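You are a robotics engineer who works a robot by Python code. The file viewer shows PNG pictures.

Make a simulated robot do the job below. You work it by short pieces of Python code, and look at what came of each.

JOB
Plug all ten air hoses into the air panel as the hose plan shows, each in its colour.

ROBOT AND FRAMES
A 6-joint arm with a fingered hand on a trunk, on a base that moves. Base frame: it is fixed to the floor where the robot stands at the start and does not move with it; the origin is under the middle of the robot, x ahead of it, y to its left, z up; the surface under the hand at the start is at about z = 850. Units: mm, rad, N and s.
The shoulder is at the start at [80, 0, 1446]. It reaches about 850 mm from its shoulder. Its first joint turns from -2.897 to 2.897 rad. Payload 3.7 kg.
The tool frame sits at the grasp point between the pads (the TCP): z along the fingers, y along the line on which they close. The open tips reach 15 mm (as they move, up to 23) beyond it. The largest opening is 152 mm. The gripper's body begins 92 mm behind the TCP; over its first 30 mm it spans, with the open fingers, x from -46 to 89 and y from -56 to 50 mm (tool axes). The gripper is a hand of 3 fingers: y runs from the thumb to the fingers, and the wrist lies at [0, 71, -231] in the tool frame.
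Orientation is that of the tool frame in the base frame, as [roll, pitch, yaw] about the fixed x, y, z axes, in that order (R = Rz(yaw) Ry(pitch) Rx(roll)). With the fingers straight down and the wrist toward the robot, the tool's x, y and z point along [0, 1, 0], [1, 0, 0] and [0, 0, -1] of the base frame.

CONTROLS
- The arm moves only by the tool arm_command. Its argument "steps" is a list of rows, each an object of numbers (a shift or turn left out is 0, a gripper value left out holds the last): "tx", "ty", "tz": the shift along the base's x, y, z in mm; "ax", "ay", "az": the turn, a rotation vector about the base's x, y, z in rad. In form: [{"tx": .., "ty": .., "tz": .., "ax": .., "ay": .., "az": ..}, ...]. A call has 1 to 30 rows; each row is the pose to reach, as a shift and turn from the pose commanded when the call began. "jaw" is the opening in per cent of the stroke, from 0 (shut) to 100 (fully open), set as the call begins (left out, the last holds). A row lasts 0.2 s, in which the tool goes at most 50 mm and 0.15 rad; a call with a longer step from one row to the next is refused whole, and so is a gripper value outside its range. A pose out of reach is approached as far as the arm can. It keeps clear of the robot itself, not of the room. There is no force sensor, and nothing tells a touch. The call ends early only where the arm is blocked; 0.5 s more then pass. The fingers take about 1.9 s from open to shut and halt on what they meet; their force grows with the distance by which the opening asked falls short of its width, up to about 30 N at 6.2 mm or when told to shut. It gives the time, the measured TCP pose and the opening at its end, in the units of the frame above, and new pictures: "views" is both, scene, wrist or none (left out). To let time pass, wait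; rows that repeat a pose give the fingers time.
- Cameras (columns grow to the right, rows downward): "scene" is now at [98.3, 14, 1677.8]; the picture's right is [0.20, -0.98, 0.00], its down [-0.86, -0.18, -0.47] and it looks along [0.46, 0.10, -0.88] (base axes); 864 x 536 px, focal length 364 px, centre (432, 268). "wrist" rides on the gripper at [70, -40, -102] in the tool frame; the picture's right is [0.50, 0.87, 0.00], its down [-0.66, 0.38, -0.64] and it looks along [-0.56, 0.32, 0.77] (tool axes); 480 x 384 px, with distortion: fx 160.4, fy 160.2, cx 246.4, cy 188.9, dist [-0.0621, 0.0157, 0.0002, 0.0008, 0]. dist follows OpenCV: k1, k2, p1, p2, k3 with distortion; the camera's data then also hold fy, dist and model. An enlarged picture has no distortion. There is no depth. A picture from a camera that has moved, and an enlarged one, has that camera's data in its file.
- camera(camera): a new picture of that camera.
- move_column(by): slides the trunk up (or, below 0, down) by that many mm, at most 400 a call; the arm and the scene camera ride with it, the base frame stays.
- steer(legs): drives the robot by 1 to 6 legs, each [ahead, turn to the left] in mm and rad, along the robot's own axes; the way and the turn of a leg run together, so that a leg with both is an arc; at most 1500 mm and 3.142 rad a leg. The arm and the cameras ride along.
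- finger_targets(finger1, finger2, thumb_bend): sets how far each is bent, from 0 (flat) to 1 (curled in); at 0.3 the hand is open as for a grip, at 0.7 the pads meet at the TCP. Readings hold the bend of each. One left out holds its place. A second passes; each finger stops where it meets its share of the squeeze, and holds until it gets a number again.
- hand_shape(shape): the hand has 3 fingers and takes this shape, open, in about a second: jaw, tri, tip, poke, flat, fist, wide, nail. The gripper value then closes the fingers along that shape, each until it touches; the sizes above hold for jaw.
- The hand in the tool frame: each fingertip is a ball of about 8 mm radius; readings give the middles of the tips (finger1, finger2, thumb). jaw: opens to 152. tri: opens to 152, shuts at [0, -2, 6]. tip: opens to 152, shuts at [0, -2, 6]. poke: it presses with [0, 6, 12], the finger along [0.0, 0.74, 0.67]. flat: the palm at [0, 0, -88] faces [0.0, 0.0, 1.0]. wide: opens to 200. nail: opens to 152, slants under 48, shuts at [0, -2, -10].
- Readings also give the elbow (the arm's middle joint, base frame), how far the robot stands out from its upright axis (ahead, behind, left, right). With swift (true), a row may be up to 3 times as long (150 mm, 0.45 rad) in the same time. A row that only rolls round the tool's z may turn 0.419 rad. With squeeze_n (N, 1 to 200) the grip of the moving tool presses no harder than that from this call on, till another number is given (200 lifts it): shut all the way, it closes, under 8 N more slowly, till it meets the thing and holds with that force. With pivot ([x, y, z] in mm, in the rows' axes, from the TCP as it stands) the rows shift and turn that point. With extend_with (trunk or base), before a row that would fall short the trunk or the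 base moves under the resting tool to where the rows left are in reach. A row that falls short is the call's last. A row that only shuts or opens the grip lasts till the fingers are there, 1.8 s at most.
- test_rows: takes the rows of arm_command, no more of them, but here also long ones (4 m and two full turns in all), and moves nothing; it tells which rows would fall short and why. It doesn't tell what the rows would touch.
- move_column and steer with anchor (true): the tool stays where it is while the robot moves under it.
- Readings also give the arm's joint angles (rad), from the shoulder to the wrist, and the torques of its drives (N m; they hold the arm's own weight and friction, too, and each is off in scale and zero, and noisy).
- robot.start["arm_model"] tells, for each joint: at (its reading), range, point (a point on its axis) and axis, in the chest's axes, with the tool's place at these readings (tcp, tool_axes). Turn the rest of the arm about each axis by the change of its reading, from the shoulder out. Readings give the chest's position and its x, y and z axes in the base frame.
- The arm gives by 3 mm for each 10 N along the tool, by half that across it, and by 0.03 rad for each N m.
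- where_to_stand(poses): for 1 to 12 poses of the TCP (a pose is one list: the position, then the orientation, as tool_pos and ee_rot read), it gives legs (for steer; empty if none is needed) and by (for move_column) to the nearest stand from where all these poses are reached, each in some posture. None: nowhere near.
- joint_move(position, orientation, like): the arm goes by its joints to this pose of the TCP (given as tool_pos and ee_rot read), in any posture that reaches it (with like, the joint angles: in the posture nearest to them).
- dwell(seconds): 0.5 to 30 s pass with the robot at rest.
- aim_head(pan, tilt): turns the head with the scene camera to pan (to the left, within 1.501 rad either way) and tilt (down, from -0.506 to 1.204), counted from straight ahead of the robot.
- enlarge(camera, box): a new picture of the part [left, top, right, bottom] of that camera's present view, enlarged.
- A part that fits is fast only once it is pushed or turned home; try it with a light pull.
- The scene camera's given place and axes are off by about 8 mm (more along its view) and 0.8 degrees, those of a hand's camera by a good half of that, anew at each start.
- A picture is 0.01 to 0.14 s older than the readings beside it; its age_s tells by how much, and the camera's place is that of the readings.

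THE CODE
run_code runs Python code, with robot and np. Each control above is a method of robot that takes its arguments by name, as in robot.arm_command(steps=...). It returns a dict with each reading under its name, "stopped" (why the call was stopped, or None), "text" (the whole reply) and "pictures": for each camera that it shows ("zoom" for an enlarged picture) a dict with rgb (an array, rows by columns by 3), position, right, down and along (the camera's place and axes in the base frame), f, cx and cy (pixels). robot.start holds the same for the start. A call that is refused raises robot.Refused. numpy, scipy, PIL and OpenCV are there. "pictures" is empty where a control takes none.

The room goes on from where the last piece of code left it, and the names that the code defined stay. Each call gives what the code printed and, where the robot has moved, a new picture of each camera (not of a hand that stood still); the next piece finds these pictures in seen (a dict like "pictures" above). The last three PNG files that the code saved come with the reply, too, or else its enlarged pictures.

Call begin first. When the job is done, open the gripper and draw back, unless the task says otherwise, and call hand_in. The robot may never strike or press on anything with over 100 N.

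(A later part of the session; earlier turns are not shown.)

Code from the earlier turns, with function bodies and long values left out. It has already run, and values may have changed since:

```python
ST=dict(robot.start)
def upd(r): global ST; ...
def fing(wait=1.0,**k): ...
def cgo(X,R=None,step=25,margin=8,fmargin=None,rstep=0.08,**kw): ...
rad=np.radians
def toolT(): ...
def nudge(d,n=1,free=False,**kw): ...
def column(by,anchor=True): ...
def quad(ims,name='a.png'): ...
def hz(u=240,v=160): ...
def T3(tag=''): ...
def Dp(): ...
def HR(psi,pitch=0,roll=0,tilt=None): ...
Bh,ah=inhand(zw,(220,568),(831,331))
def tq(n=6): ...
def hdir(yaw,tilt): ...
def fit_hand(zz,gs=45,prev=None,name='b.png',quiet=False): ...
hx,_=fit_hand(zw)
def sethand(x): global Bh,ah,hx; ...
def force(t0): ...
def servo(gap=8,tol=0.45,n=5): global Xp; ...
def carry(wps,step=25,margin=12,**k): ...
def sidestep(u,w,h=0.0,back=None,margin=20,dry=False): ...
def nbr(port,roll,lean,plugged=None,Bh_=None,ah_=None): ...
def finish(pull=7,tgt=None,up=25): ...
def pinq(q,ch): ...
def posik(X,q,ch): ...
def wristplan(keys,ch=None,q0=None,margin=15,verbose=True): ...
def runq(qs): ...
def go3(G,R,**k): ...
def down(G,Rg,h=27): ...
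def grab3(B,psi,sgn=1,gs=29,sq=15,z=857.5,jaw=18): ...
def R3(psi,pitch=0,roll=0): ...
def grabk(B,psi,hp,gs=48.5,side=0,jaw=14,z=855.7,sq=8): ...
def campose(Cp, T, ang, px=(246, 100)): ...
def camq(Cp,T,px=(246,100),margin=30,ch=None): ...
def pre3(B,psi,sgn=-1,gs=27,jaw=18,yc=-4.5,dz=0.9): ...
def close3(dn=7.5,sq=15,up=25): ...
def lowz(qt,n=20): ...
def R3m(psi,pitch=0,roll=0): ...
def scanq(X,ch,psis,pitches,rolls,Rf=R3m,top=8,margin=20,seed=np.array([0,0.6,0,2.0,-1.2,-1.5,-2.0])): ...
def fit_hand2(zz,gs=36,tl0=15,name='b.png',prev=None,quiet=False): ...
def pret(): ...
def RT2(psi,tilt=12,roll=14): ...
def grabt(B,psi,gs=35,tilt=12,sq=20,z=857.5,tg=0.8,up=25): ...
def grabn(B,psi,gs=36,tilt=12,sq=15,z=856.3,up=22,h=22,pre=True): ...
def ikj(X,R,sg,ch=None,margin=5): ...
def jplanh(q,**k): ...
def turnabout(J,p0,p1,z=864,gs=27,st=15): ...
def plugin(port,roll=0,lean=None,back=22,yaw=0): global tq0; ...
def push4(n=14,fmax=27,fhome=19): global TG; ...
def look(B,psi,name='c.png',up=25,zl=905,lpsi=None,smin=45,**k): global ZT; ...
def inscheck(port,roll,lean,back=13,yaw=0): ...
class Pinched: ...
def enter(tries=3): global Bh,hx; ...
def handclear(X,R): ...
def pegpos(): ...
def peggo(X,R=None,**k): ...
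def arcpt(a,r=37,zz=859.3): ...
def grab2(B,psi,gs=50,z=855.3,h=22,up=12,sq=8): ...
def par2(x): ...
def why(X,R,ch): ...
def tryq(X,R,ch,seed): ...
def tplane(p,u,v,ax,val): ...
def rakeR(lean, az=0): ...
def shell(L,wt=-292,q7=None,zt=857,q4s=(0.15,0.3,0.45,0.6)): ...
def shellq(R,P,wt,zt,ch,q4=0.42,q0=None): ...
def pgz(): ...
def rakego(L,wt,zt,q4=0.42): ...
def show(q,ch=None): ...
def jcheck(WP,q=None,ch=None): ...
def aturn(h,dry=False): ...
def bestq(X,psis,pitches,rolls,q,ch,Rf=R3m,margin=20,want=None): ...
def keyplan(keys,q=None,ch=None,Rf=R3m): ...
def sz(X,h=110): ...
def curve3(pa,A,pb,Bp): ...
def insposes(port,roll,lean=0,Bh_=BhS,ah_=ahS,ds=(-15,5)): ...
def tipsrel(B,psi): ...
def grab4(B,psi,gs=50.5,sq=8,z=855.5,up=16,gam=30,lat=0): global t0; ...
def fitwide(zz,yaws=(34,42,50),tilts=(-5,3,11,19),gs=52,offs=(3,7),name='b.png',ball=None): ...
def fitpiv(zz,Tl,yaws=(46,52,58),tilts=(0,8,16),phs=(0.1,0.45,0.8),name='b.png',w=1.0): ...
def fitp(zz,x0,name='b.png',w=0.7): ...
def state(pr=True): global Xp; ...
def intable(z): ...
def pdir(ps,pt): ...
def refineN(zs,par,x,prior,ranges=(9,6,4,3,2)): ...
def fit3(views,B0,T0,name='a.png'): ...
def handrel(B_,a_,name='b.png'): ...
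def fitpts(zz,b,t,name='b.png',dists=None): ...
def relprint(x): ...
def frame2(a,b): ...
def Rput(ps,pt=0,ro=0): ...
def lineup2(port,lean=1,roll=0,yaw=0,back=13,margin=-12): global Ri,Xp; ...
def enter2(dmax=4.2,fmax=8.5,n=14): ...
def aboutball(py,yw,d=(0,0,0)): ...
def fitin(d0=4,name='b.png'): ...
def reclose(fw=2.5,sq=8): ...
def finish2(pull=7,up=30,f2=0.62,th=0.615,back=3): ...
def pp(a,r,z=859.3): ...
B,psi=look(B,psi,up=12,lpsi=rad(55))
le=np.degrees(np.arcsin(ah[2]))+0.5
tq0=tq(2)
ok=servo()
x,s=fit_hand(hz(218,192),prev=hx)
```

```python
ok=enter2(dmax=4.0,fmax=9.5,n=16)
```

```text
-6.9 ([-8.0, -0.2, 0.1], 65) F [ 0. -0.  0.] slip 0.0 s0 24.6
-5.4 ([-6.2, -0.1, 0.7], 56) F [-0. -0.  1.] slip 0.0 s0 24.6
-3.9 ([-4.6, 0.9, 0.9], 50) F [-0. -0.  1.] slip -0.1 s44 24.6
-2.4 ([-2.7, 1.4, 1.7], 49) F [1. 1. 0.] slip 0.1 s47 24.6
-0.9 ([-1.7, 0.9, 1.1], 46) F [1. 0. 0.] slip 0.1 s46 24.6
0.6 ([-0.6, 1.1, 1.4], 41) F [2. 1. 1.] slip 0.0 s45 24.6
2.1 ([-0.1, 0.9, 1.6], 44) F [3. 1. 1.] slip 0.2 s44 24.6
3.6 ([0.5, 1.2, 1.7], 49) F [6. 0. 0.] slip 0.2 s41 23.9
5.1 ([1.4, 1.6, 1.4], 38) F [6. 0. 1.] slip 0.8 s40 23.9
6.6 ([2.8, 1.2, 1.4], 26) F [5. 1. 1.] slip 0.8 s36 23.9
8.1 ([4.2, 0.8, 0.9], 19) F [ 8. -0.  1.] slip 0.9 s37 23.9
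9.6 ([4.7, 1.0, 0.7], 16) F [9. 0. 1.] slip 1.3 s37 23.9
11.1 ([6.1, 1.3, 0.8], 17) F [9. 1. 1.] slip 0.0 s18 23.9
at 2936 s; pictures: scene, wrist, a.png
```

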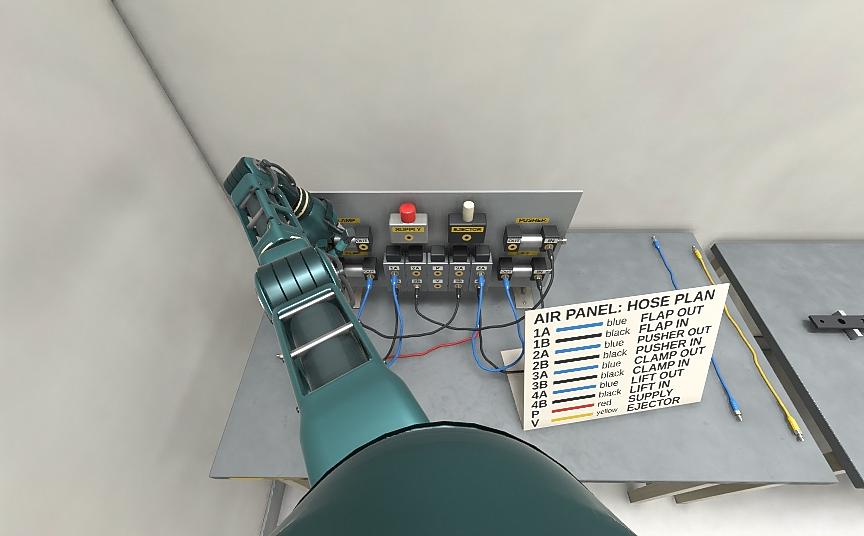

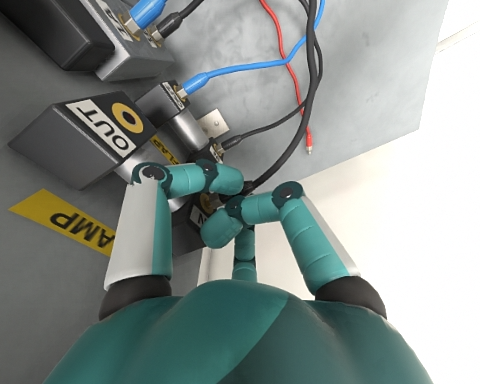

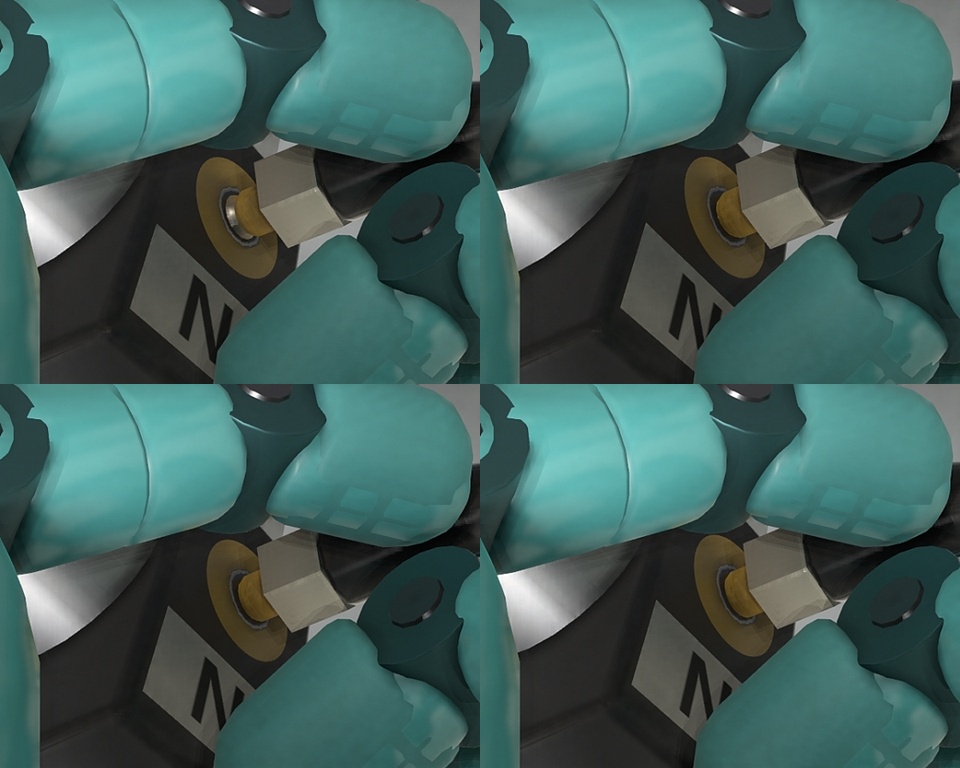

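```python
def slideback(target=55,relax=4):
    nudge([-relax,0,0],2);upd(robot.arm_command(steps=[{'tz':0.01}]*5,squeeze_n=1.5))
    x,X,xi,gs,off=fitin(4,'a.png');sethand(x)
    for i in range(12):
        st=min(2.8,max(1.0,target-gs+0.3));nudge([-st,0,0]);x,X,xi,gs,off=fitin(xi[0],'b.png');sethand(x)
        if xi[0]<2: print('plug comes out');return False
        if gs>target-1: break
    print(force(tq0).round(0),ST['fingertips']);return True
ok=slideback()
```

```text
in [ 4.51 -0.04  0.02  0.14] score 32 gs 35.4 lat 0.3 z 6.0 off(world) [ 0.1 -0.1 -6.1] ring [ 1.1 -1.1 -0.5] D 24.4
in [ 4.66 -0.06  0.04  1.19] score 35 gs 36.1 lat 0.9 z 6.8 off(world) [ 0.3  0.5 -6.8] ring [-1.  -1.2 -0.4] D 24.4
in [ 4.46 -0.05  0.03  1.19] score 39 gs 37.3 lat 0.9 z 6.4 off(world) [ 0.2  0.5 -6.4] ring [-2.6 -1.  -0.4] D 24.4
in [ 4.08 -0.04  0.    2.23] score 39 gs 39.6 lat 0.0 z 4.8 off(world) [ 0.  -0.2 -4.9] ring [-2.8 -1.1  0.2] D 24.4
in [ 4.21 -0.06  0.02  3.26] score 39 gs 45.5 lat 1.6 z 7.1 off(world) [ 0.2  0.9 -7.1] ring [ 0.5 -1.6 -0.4] D 23.5
in [ 4.17 -0.03  0.04  3.29] score 39 gs 48.6 lat 0.9 z 7.4 off(world) [ 0.3  0.5 -7.4] ring [ 0.3 -0.4 -0.5] D 21.3
in [ 4.24 -0.02  0.06  3.3 ] score 43 gs 51.0 lat 0.9 z 10.1 off(world) [  0.7   0.7 -10.2] ring [-0.4 -0.2 -0.9] D 19.1
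in [ 4.1  -0.01  0.08  3.29] score 42 gs 53.6 lat -0.4 z 11.2 off(world) [  0.9  -0.6 -11.3] ring [-0.3 -1.  -1.1] D 19.1
in [ 4.19 -0.01  0.09  4.35] score 44 gs 55.1 lat 0.5 z 12.2 off(world) [  1.1  -0.4 -12.3] ring [-0.5 -1.1 -0.8] D 19.4
[-1.  0.  1.] [[-18.7, -10.4, -47.7], [-10.6, 6.8, -12.0], [0.2, -9.2, -13.4]]
at 2943 s; pictures: scene, wrist, a.png, b.png
```

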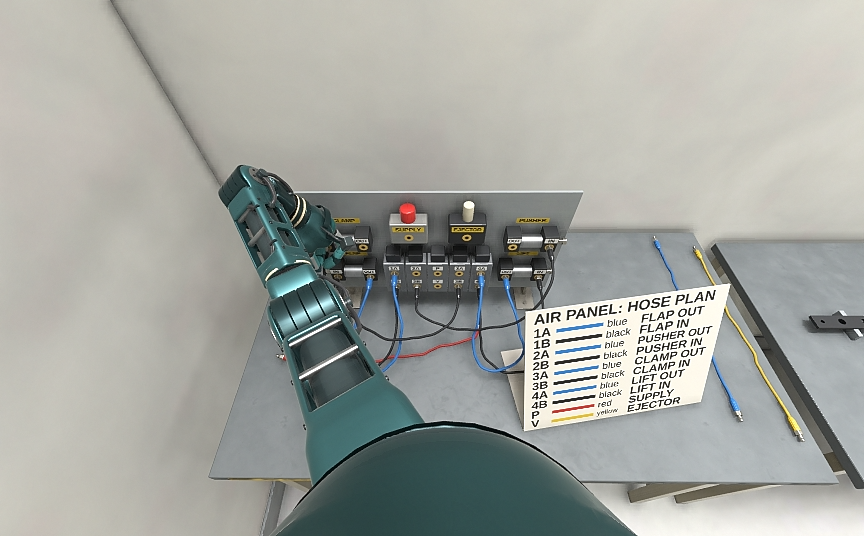

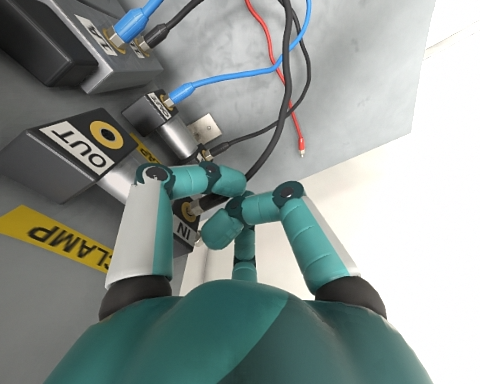

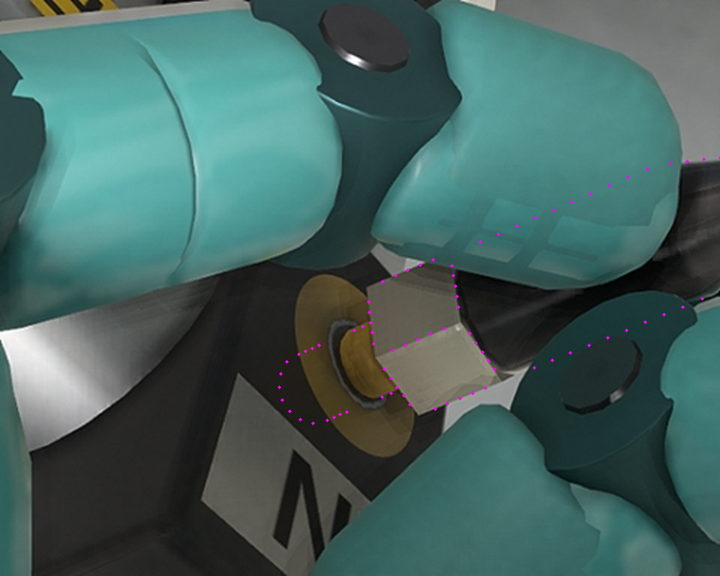

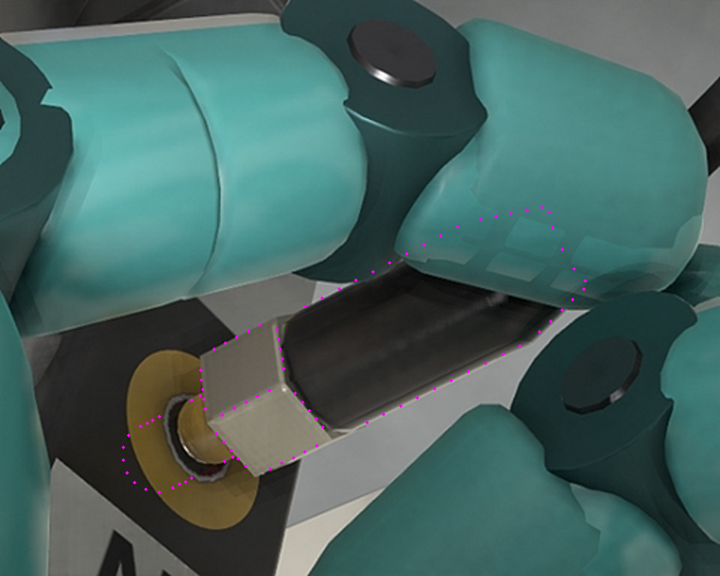

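```python
import inspect
print(ST['bend'],np.array(ST['fingertips']).round(1),Dp())
fing(finger2=0.64,thumb_bend=0.635,wait=0.5)
print(ST['bend'],np.array(ST['fingertips']).round(1),Dp())
x,X,xi,gs,off=fitin(4,'b.png')
print(toolT()[1].round(2))
```

```text
[1.0, 0.73, 0.94] [[-18.7 -10.4 -47.7]
 [-10.6   6.8 -12. ]
 [  0.2  -9.2 -13.4]] 19.4
[1.0, 0.73, 0.9] [[-18.7 -10.4 -47.7]
 [-10.6   6.8 -12. ]
 [ -0.9  -7.  -10.5]] 16.9
in [ 4.06 -0.01  0.12  4.36] score 47 gs 55.3 lat -2.7 z 12.3 off(world) [  1.5  -1.8 -12.5] ring [-0.2 -1.2 -0.9] D 16.9
[[-0.85 -0.53 -0.08]
 [-0.53  0.85  0.  ]
 [ 0.07  0.04 -1.  ]]
at 2945 s; pictures: scene, wrist, b.png
```

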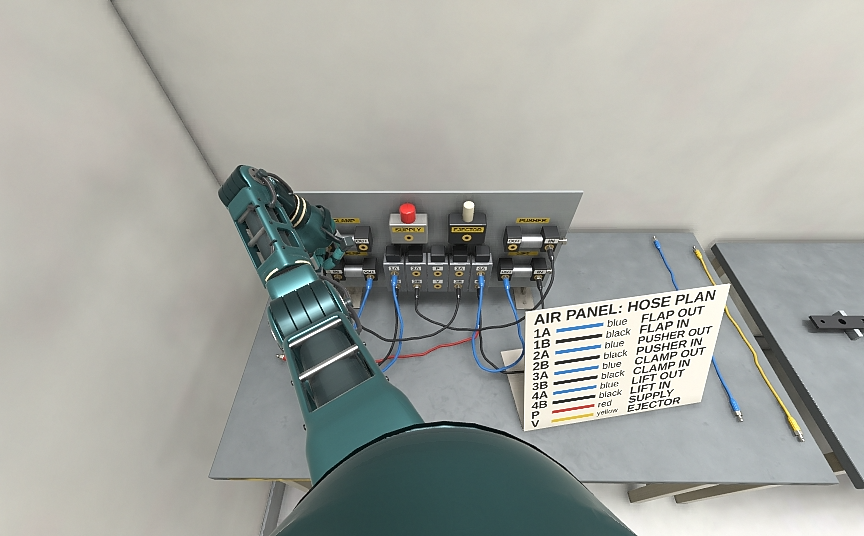

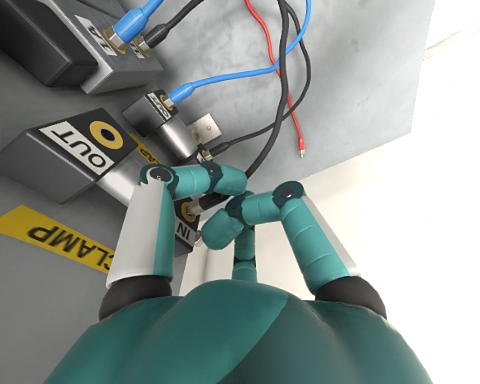

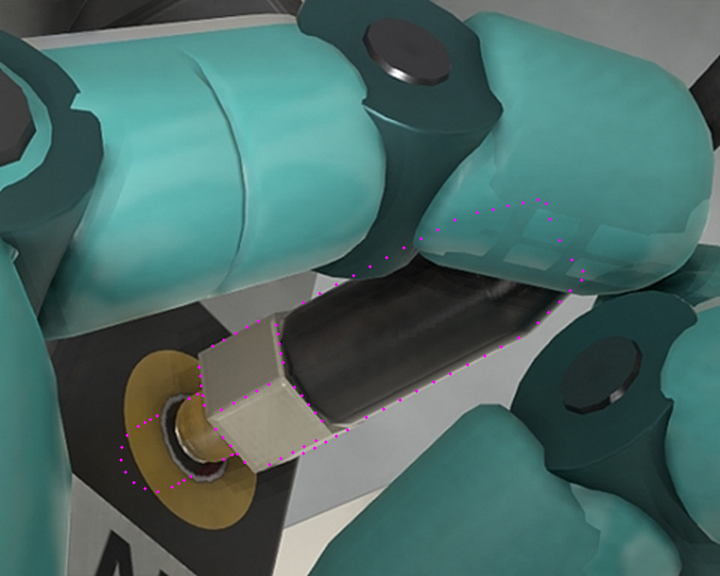

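```python
upd(robot.dwell(seconds=1.0));print(ST['bend'],np.array(ST['fingertips']).round(1),Dp())
```

```text
[1.0, 0.73, 0.89] [[-18.7 -10.4 -47.7]
 [-10.6   6.8 -12. ]
 [  0.2  -8.3  -8.8]] 18.8
at 2946 s; pictures: scene, wrist
```

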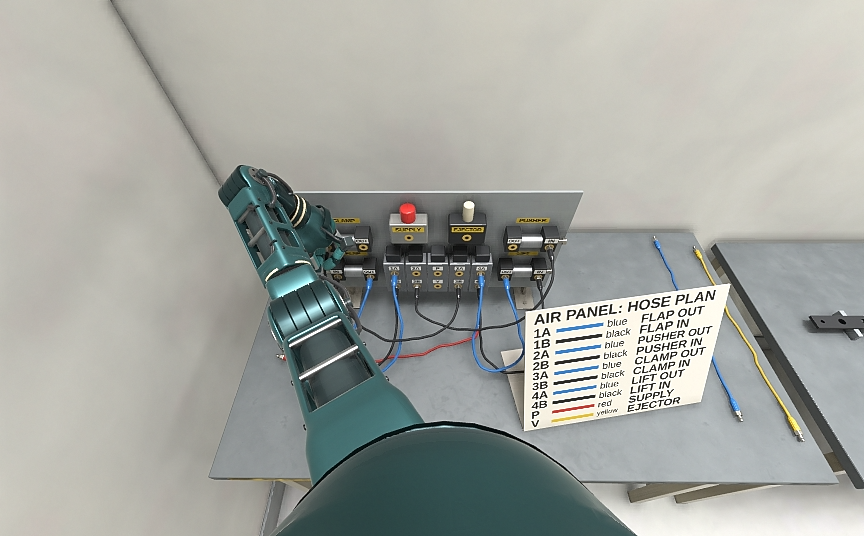

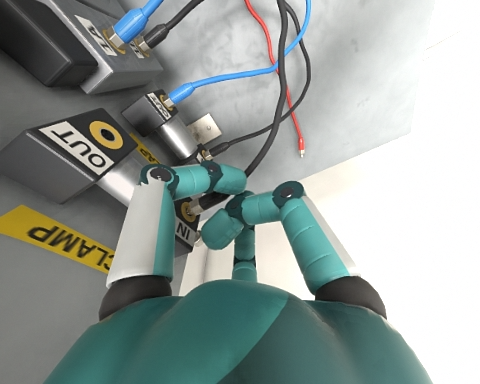

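```python
upd(robot.arm_command(steps=[{'tz':0.01}]*2,squeeze_n=15));print(ST['bend'],np.array(ST['fingertips']).round(1),Dp())
fing(finger2=0.64,thumb_bend=0.635,wait=0.5)
print(ST['bend'],np.array(ST['fingertips']).round(1),Dp())
x,X,xi,gs,off=fitin(4,'b.png')
```

```text
[1.0, 0.75, 0.64] [[-18.7 -10.4 -47.7]
 [ -6.8   3.1  -9.4]
 [  0.3 -10.1  -4.8]] 15.7
[1.0, 0.64, 0.64] [[-18.7 -10.4 -47.7]
 [-16.9  10.    6.1]
 [  0.3 -10.1  -4.8]] 28.6
in [3.36 0.04 0.18 4.39] score 45 gs 54.9 lat -4.2 z 4.8 off(world) [ 1.2 -6.8 -4.9] ring [ 0.5 -1.9 -2.3] D 28.6
at 2949 s; pictures: scene, wrist, b.png
```

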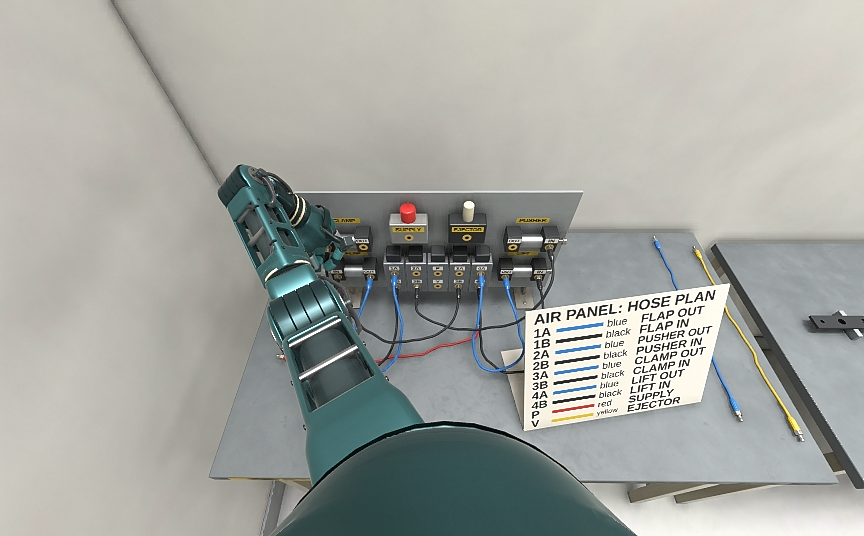

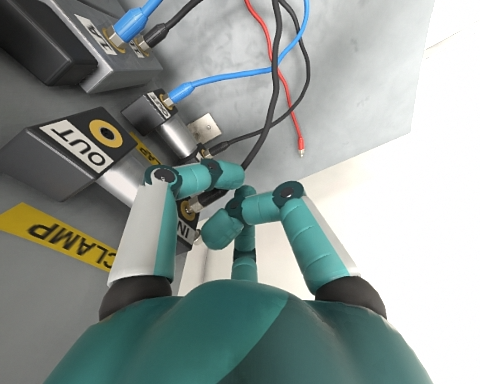

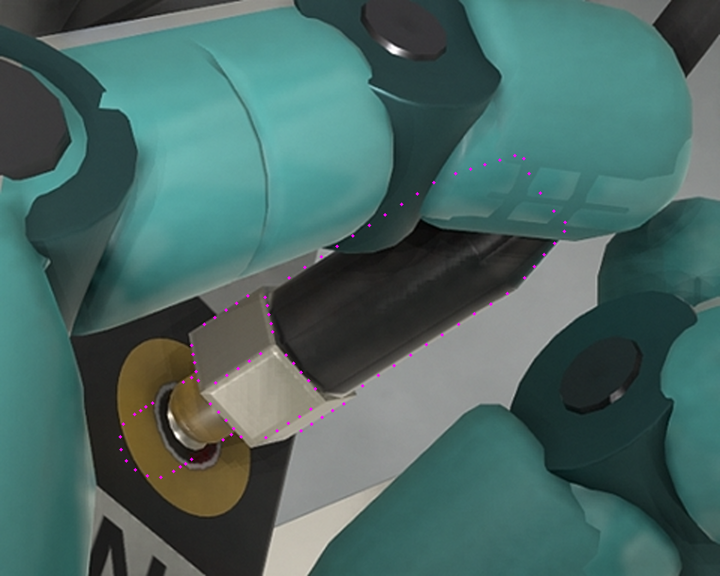

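```python
nudge([0.5,-2,2]);upd(robot.dwell(seconds=0.5))
print(ST['bend'],np.array(ST['fingertips']).round(1),Dp())
x,X,xi,gs,off=fitin(3.5,'b.png')
```

```text
[1.0, 0.64, 0.64] [[-18.7 -10.4 -47.7]
 [-16.9  10.    6.1]
 [  0.  -12.6  -1.7]] 29.3
in [3.65 0.02 0.15 4.4 ] score 49 gs 52.8 lat -0.8 z 2.4 off(world) [ 0.4 -1.5 -2.4] ring [-1.2 -1.  -1.1] D 29.3
at 2950 s; pictures: scene, wrist, b.png
```

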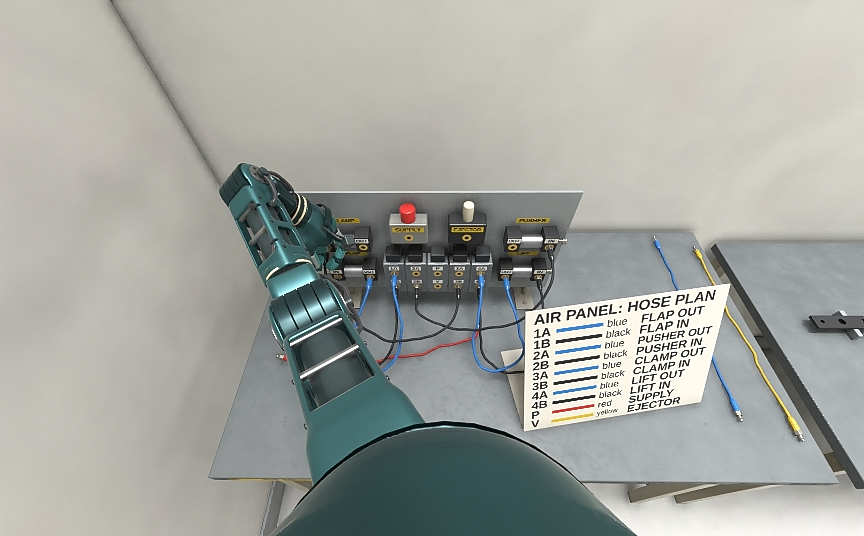

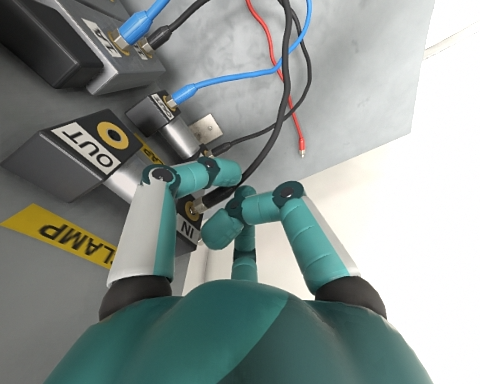

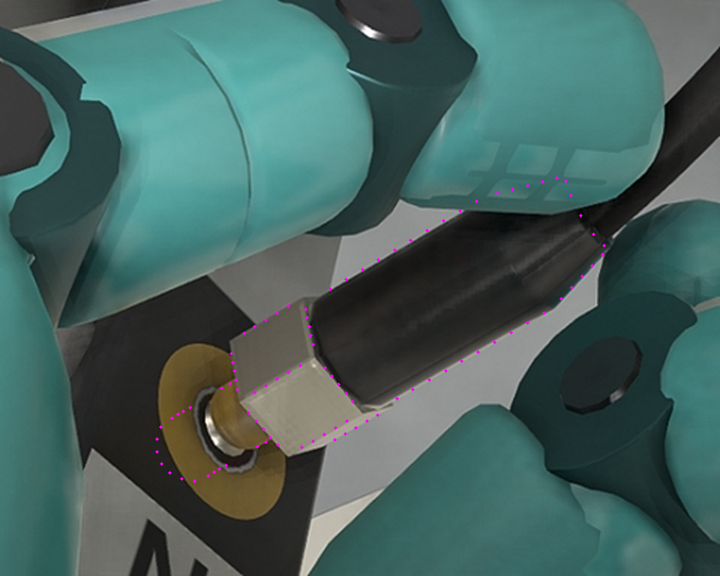

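```python
fing(finger2=0.625,thumb_bend=0.62,wait=1.0)
print(ST['bend'],np.array(ST['fingertips']).round(1),Dp())
x,X,xi,gs,off=fitin(3.5,'b.png')
```

```text
[1.0, 0.62, 0.63] [[-18.7 -10.4 -47.7]
 [-20.6  11.5   6.4]
 [ -0.9 -14.4  -0.5]] 33.3
in [3.64 0.02 0.15 4.4 ] score 52 gs 51.2 lat -2.5 z 0.8 off(world) [ 0.2 -2.7 -0.8] ring [-1.  -1.2 -0.9] D 33.3
at 2952 s; pictures: scene, wrist, b.png
```

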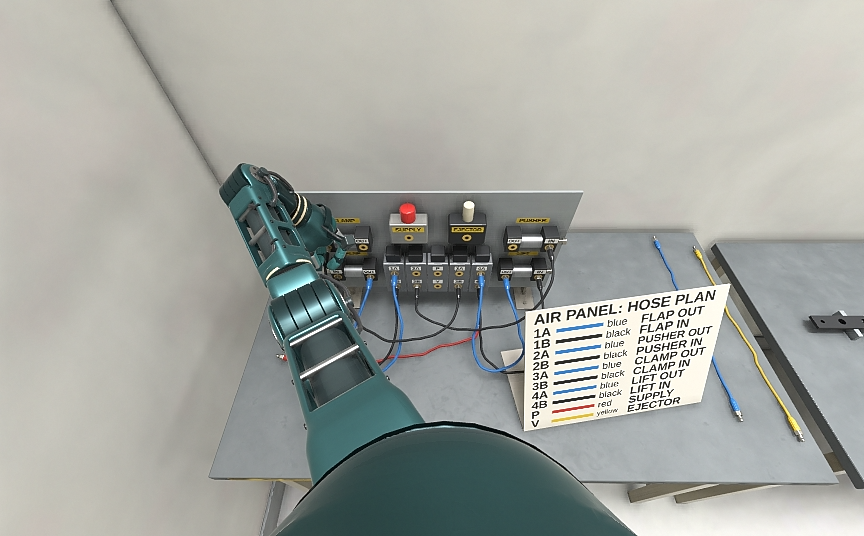

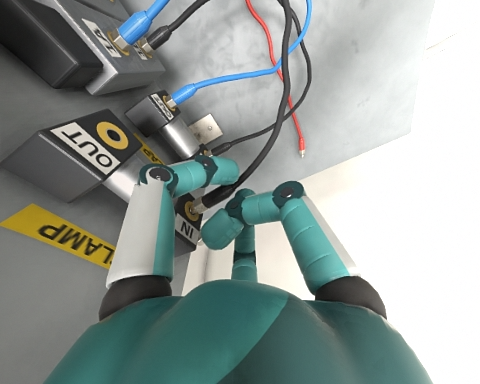

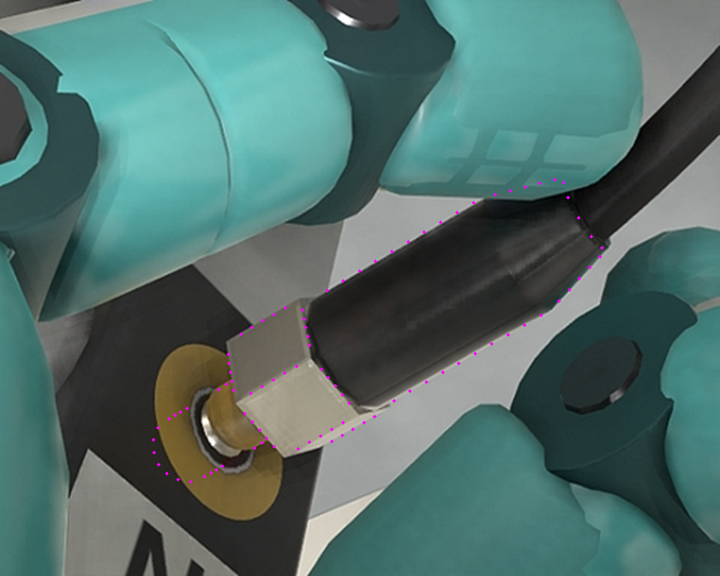

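```python
for i in range(3):
    nudge(toolT()[1][:,2]*3.0+[0,0.2,0],1);x,X,xi,gs,off=fitin(3.5,'b.png')
    if xi[0]<2.8: break
print(np.array(ST['fingertips']).round(1), x[:3].round(1))
a_=hdir(x[3],x[4]);Mc=np.array([-6.9,-4,-9.8]);Q=x[:3]+a_*((Mc-x[:3])@a_);print('closed gs',(x[:3]-Mc)@a_,'off',(Q-Mc).round(1))
```

```text
in [3.76 0.01 0.15 4.4 ] score 55 gs 51.6 lat -2.9 z -1.2 off(world) [-0.1 -2.7  1.2] ring [-1.4 -1.2 -1.5] D 33.3
in [3.77 0.01 0.15 4.4 ] score 56 gs 52.1 lat -3.4 z -3.5 off(world) [-0.5 -2.7  3.5] ring [-1.4 -1.  -2.1] D 33.3
in [3.7  0.02 0.14 4.39] score 51 gs 52.4 lat -5.0 z -7.9 off(world) [-1.1 -3.3  8. ] ring [-1.8 -1.1 -1. ] D 33.3
[[-18.7 -10.4 -47.7]
 [-20.6  11.5   6.4]
 [ -0.9 -14.4  -0.5]] [-51.5 -29.6 -16.2]
closed gs 51.56131835231177 off [-1.3  0.2  4.7]
at 2954 s; pictures: scene, wrist, b.png
```

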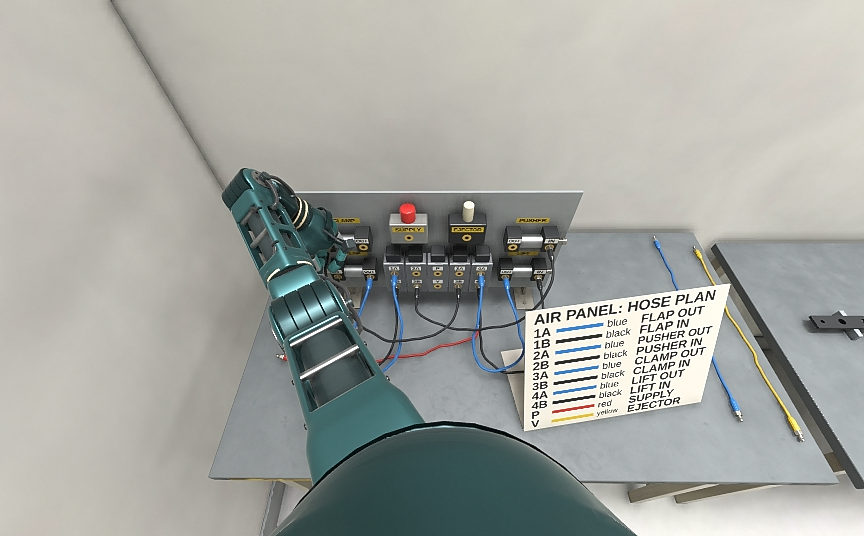

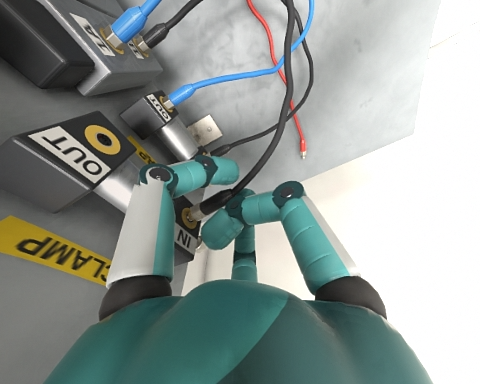

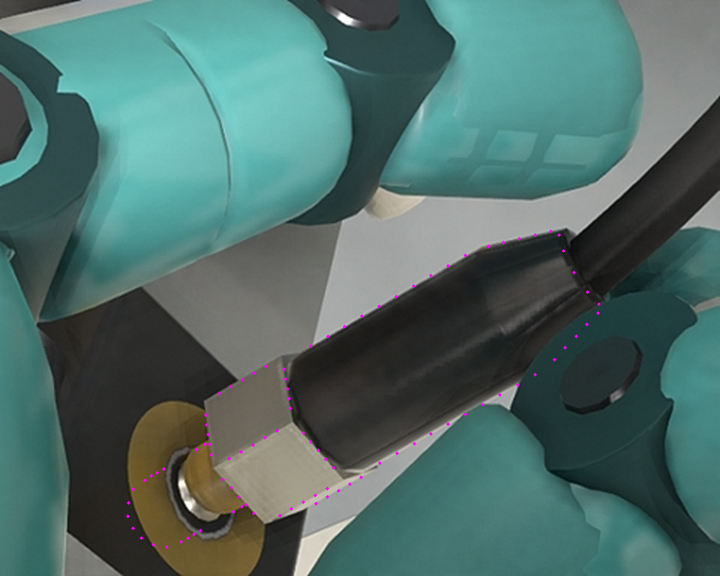

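```python
nudge(toolT()[1][:,2]*2.0+[-0.7,0.3,0],1);x,X,xi,gs,off=fitin(3.5,'a.png')
a_=hdir(x[3],x[4]);Mc=np.array([-6.9,-4,-9.8]);Q=x[:3]+a_*((Mc-x[:3])@a_);print('closed gs',(x[:3]-Mc)@a_,'off',(Q-Mc).round(1))
reclose(fw=0,sq=10)
x,X,xi,gs,off=fitin(3.5,'b.png');print(np.array(ST['fingertips']).round(1),force(tq0).round(0))
```

```text
in [3.49 0.03 0.13 4.4 ] score 48 gs 53.6 lat -6.9 z -10.6 off(world) [-1.3 -4.6 10.8] ring [-1.4 -1.7 -0.7] D 33.3
closed gs 52.96648301692051 off [-0.2 -0.5  2. ]
41.2 2955.9 5.4 [0.81, 0.57, 0.65] [[-3.1, -2.0, -15.5], [-32.1, 17.8, -3.0], [0.1, -7.8, -4.9]]
35.5 2960.6 0.1 [0.83, 0.61, 0.66] [[-7.1, -4.2, -18.8], [-27.6, 16.4, -9.3], [-0.3, -6.1, -5.8]]
in [ 2.7  -0.01  0.12  4.6 ] score 31 gs 53.0 lat -7.9 z -1.6 off(world) [-0.3 -8.4  1.7] ring [0. 0. 0.] D 35.5
[[ -7.1  -4.2 -18.8]
 [-27.6  16.4  -9.3]
 [ -0.3  -6.1  -5.8]] [ 4.  1. -1.]
at 2961 s; pictures: scene, wrist, a.png, b.png
```

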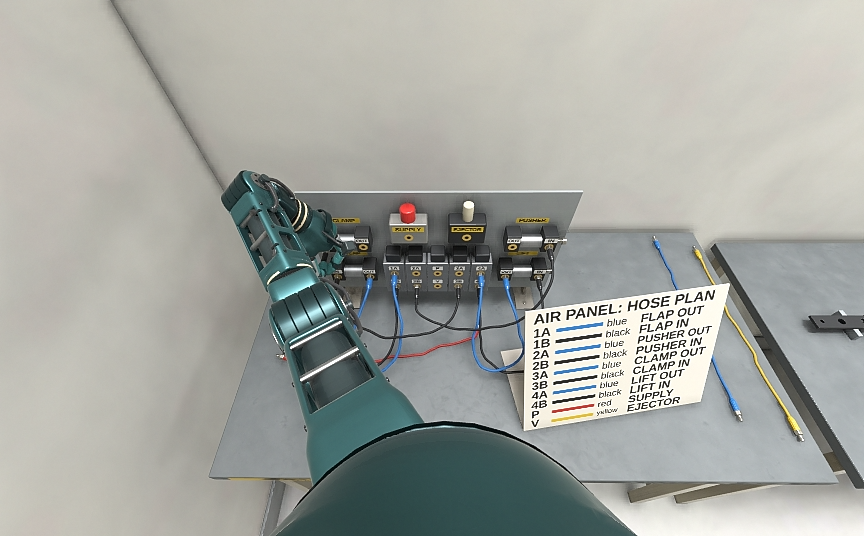

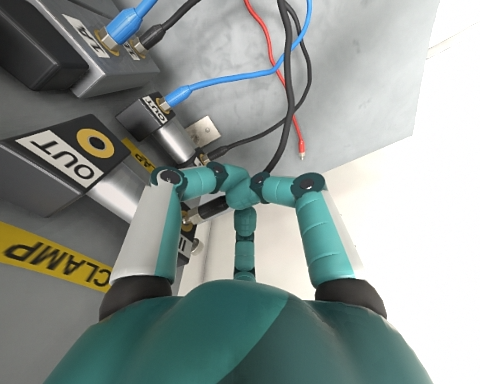

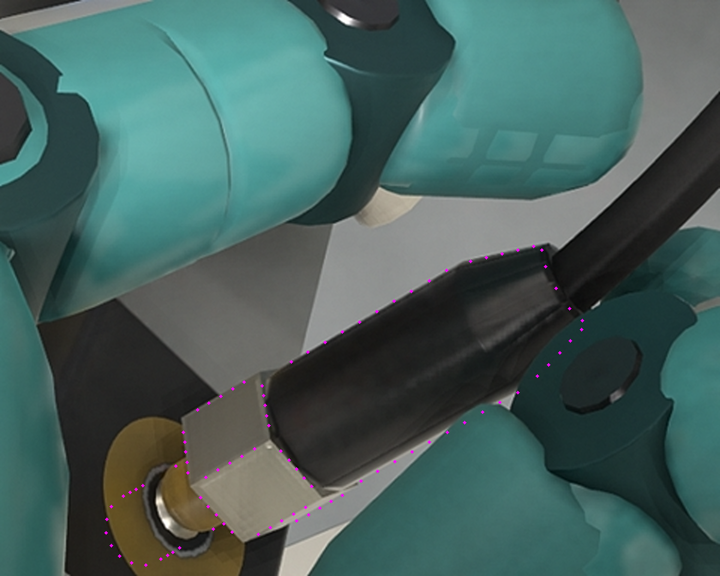

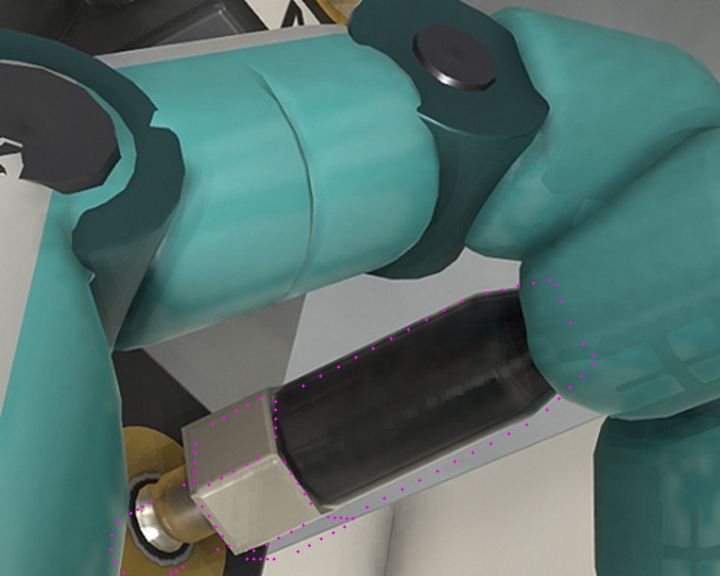

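```python
nudge([2,0,0]);z1=hz(208,195)
fing(thumb_bend=0.61,wait=0.5);T3(Dp());z2=hz(208,195)
for i in range(3):
    fing(finger1=1.0,wait=0)
    if ST['bend'][0]>0.98: break
T3(Dp())
x,X,xi,gs,off=fitin(3,'b.png');quad([z1['rgb'],z2['rgb']])
```

```text
43.1 2962.3 5.1 [0.82, 0.61, 0.62] [[-4.5, -3.4, -16.6], [-27.6, 16.4, -9.3], [0.3, -15.6, -2.1]]
43.0 2965.0 3.4 [0.82, 0.61, 0.61] [[-5.7, -4.4, -15.3], [-27.6, 16.4, -9.3], [0.0, -15.8, -2.5]]
in [ 3.28 -0.09  0.23  4.44] score 50 gs 51.4 lat -1.7 z 2.9 off(world) [ 0.5 -1.4 -2.9] ring [ 1.8 -1.2 -1.3] D 43.0
at 2965 s; pictures: scene, wrist, b.png, a.png
```

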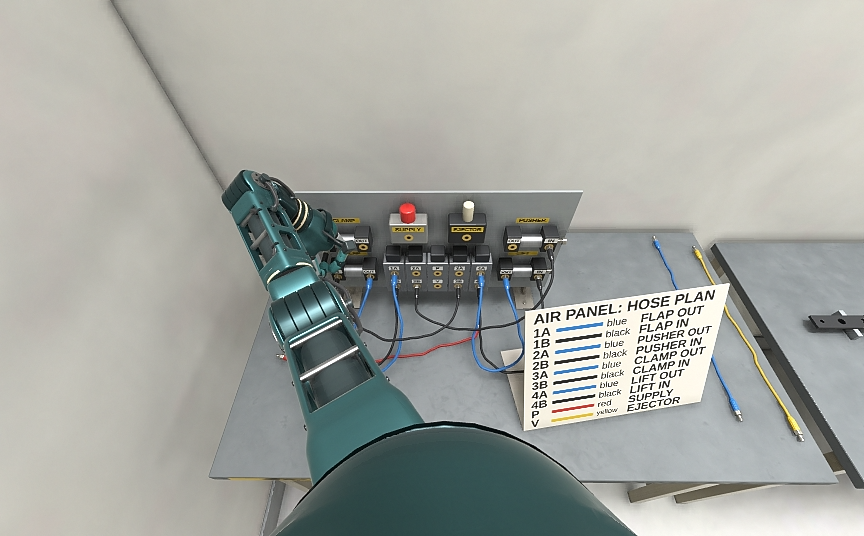

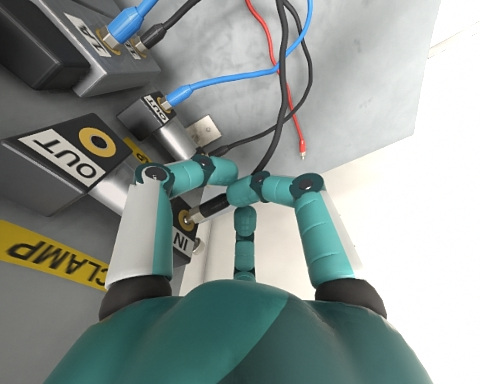

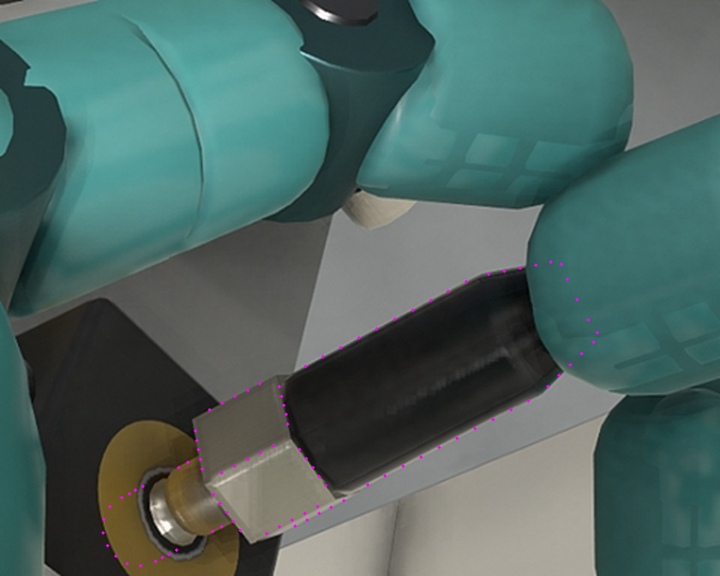

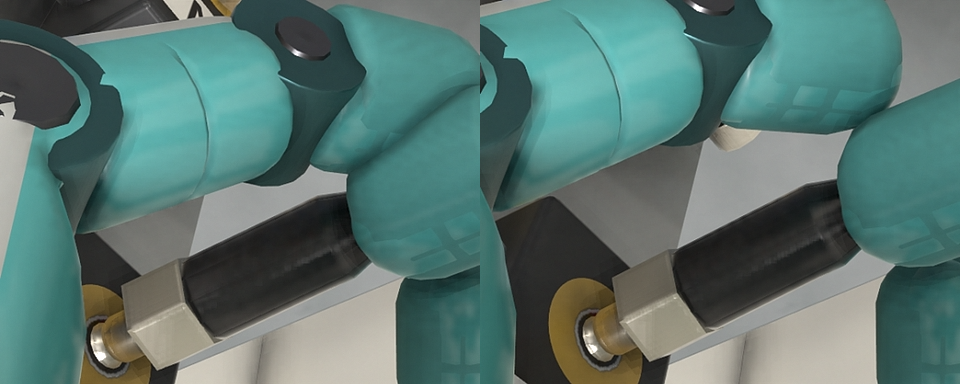

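```python
nudge([0,0,5],2);T3(Dp())
for i in range(3):
    fing(finger1=1.0,wait=0)
    if ST['bend'][0]>0.98: break
T3(Dp())
x,X,xi,gs,off=fitin(3,'b.png')
```

```text
43.0 2966.4 1.4 [0.81, 0.61, 0.61] [[-6.1, -4.3, -10.5], [-27.6, 16.4, -9.3], [0.0, -15.8, -2.5]]
43.0 2969.1 1.4 [0.81, 0.61, 0.61] [[-6.8, -4.8, -11.6], [-27.6, 16.4, -9.3], [0.0, -15.8, -2.5]]
in [ 3.25 -0.09  0.22  4.44] score 47 gs 50.8 lat -1.7 z 6.9 off(world) [ 1.5 -0.9 -7.1] ring [ 2.2 -0.9 -0.8] D 43.0
at 2969 s; pictures: scene, wrist, b.png
```

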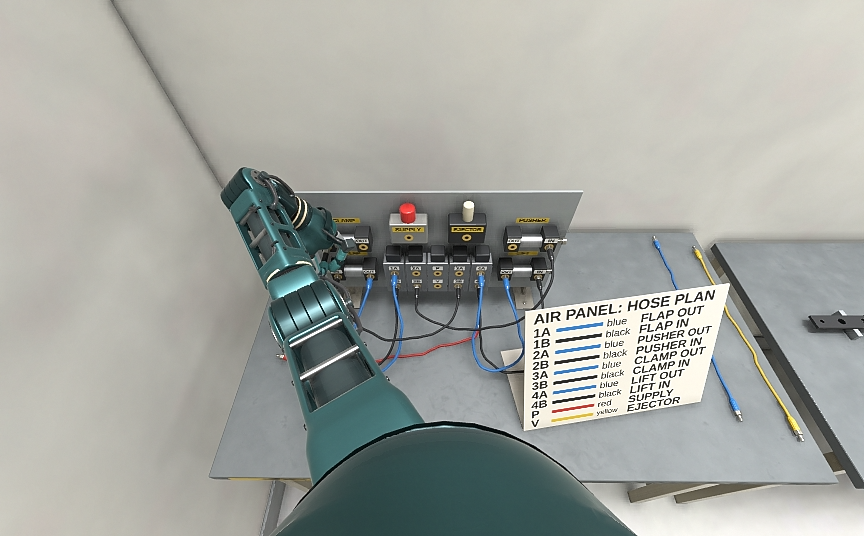

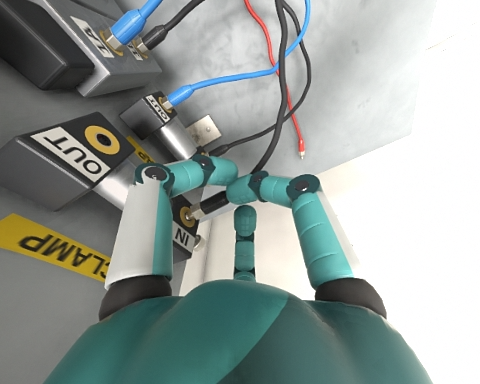

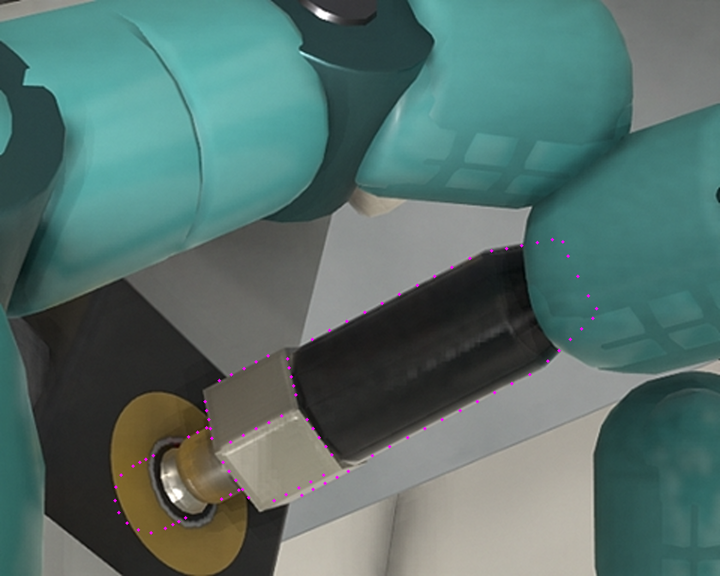

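```python
nudge([-3,0,3],2);T3(Dp())
for i in range(3):
    fing(finger1=1.0,wait=0)
    if ST['bend'][0]>0.98: break
T3(Dp())
x,X,xi,gs,off=fitin(3,'b.png')
```

```text
43.0 2969.8 2.1 [0.81, 0.61, 0.61] [[-8.0, -4.5, -11.7], [-27.6, 16.4, -9.3], [0.0, -15.8, -2.5]]
43.0 2972.5 2.6 [0.82, 0.61, 0.61] [[-8.0, -4.9, -13.2], [-27.6, 16.4, -9.3], [0.0, -15.8, -2.5]]
in [ 3.55 -0.09  0.14  4.43] score 50 gs 52.8 lat -1.9 z 6.3 off(world) [ 0.8 -1.1 -6.4] ring [ 0.9 -1.1 -0.8] D 43.0
at 2973 s; pictures: scene, wrist, b.png
```

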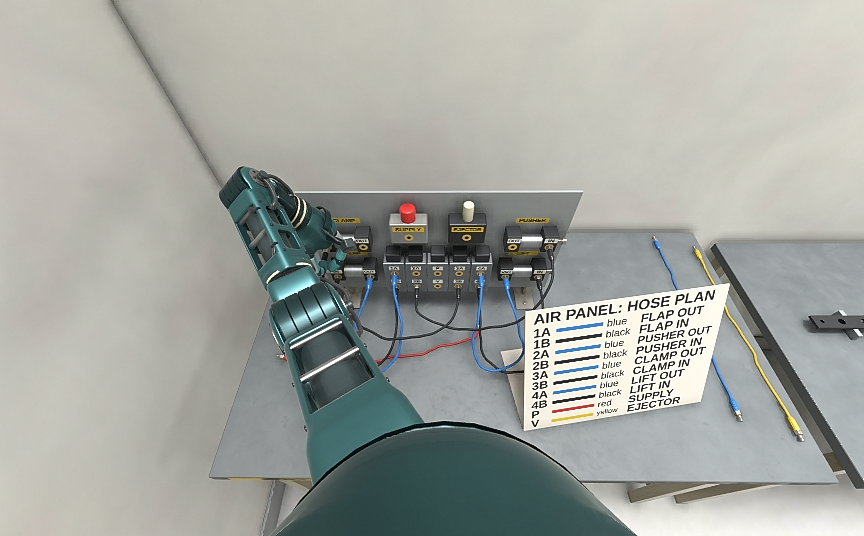

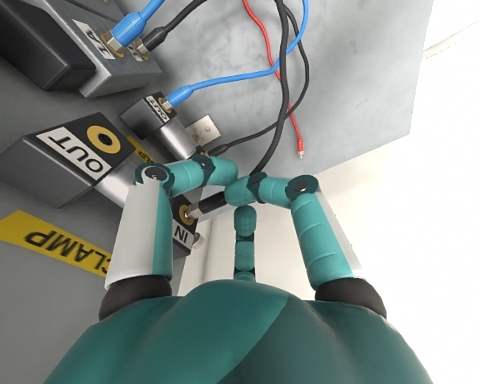

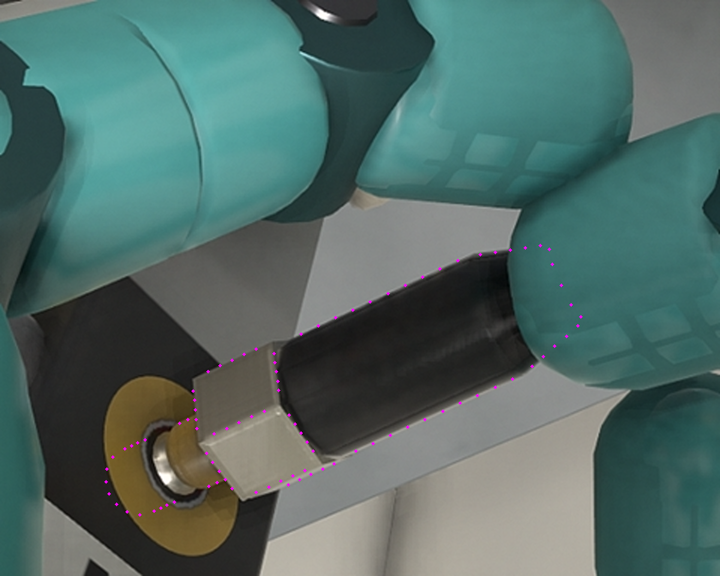

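```python
for k in range(3):
    nudge([-2.5,0.7,1],1);fing(finger1=1.0,wait=0);T3(Dp())
    x,X,xi,gs,off=fitin(3.5,'b.png')
    if ST['bend'][0]>0.9: break
```

```text
43.0 2974.1 4.7 [0.84, 0.61, 0.61] [[-11.2, -6.4, -15.2], [-27.6, 16.4, -9.3], [0.0, -15.8, -2.5]]
in [ 3.76 -0.08  0.06  4.41] score 44 gs 56.5 lat -2.8 z 3.7 off(world) [ 0.  -2.4 -3.7] ring [ 1.6 -1.4 -1. ] D 43.0
43.0 2975.7 11.5 [0.88, 0.61, 0.61] [[-15.0, -8.8, -23.2], [-27.6, 16.4, -9.3], [0.0, -15.8, -2.5]]
in [3.56 0.01 0.09 4.42] score 50 gs 55.6 lat -7.9 z 6.1 off(world) [ 0.6 -7.3 -6.1] ring [-1.  -0.6 -1. ] D 43.0
44.0 2977.6 23.9 [0.95, 0.61, 0.61] [[-20.4, -11.0, -36.0], [-27.6, 16.4, -9.3], [0.0, -17.3, -2.9]]
in [3.05 0.02 0.06 4.43] score 49 gs 56.3 lat -9.9 z 5.7 off(world) [ 0.6 -9.4 -5.8] ring [-1.8 -2.  -0.8] D 44.0
at 2978 s; pictures: scene, wrist, b.png
```

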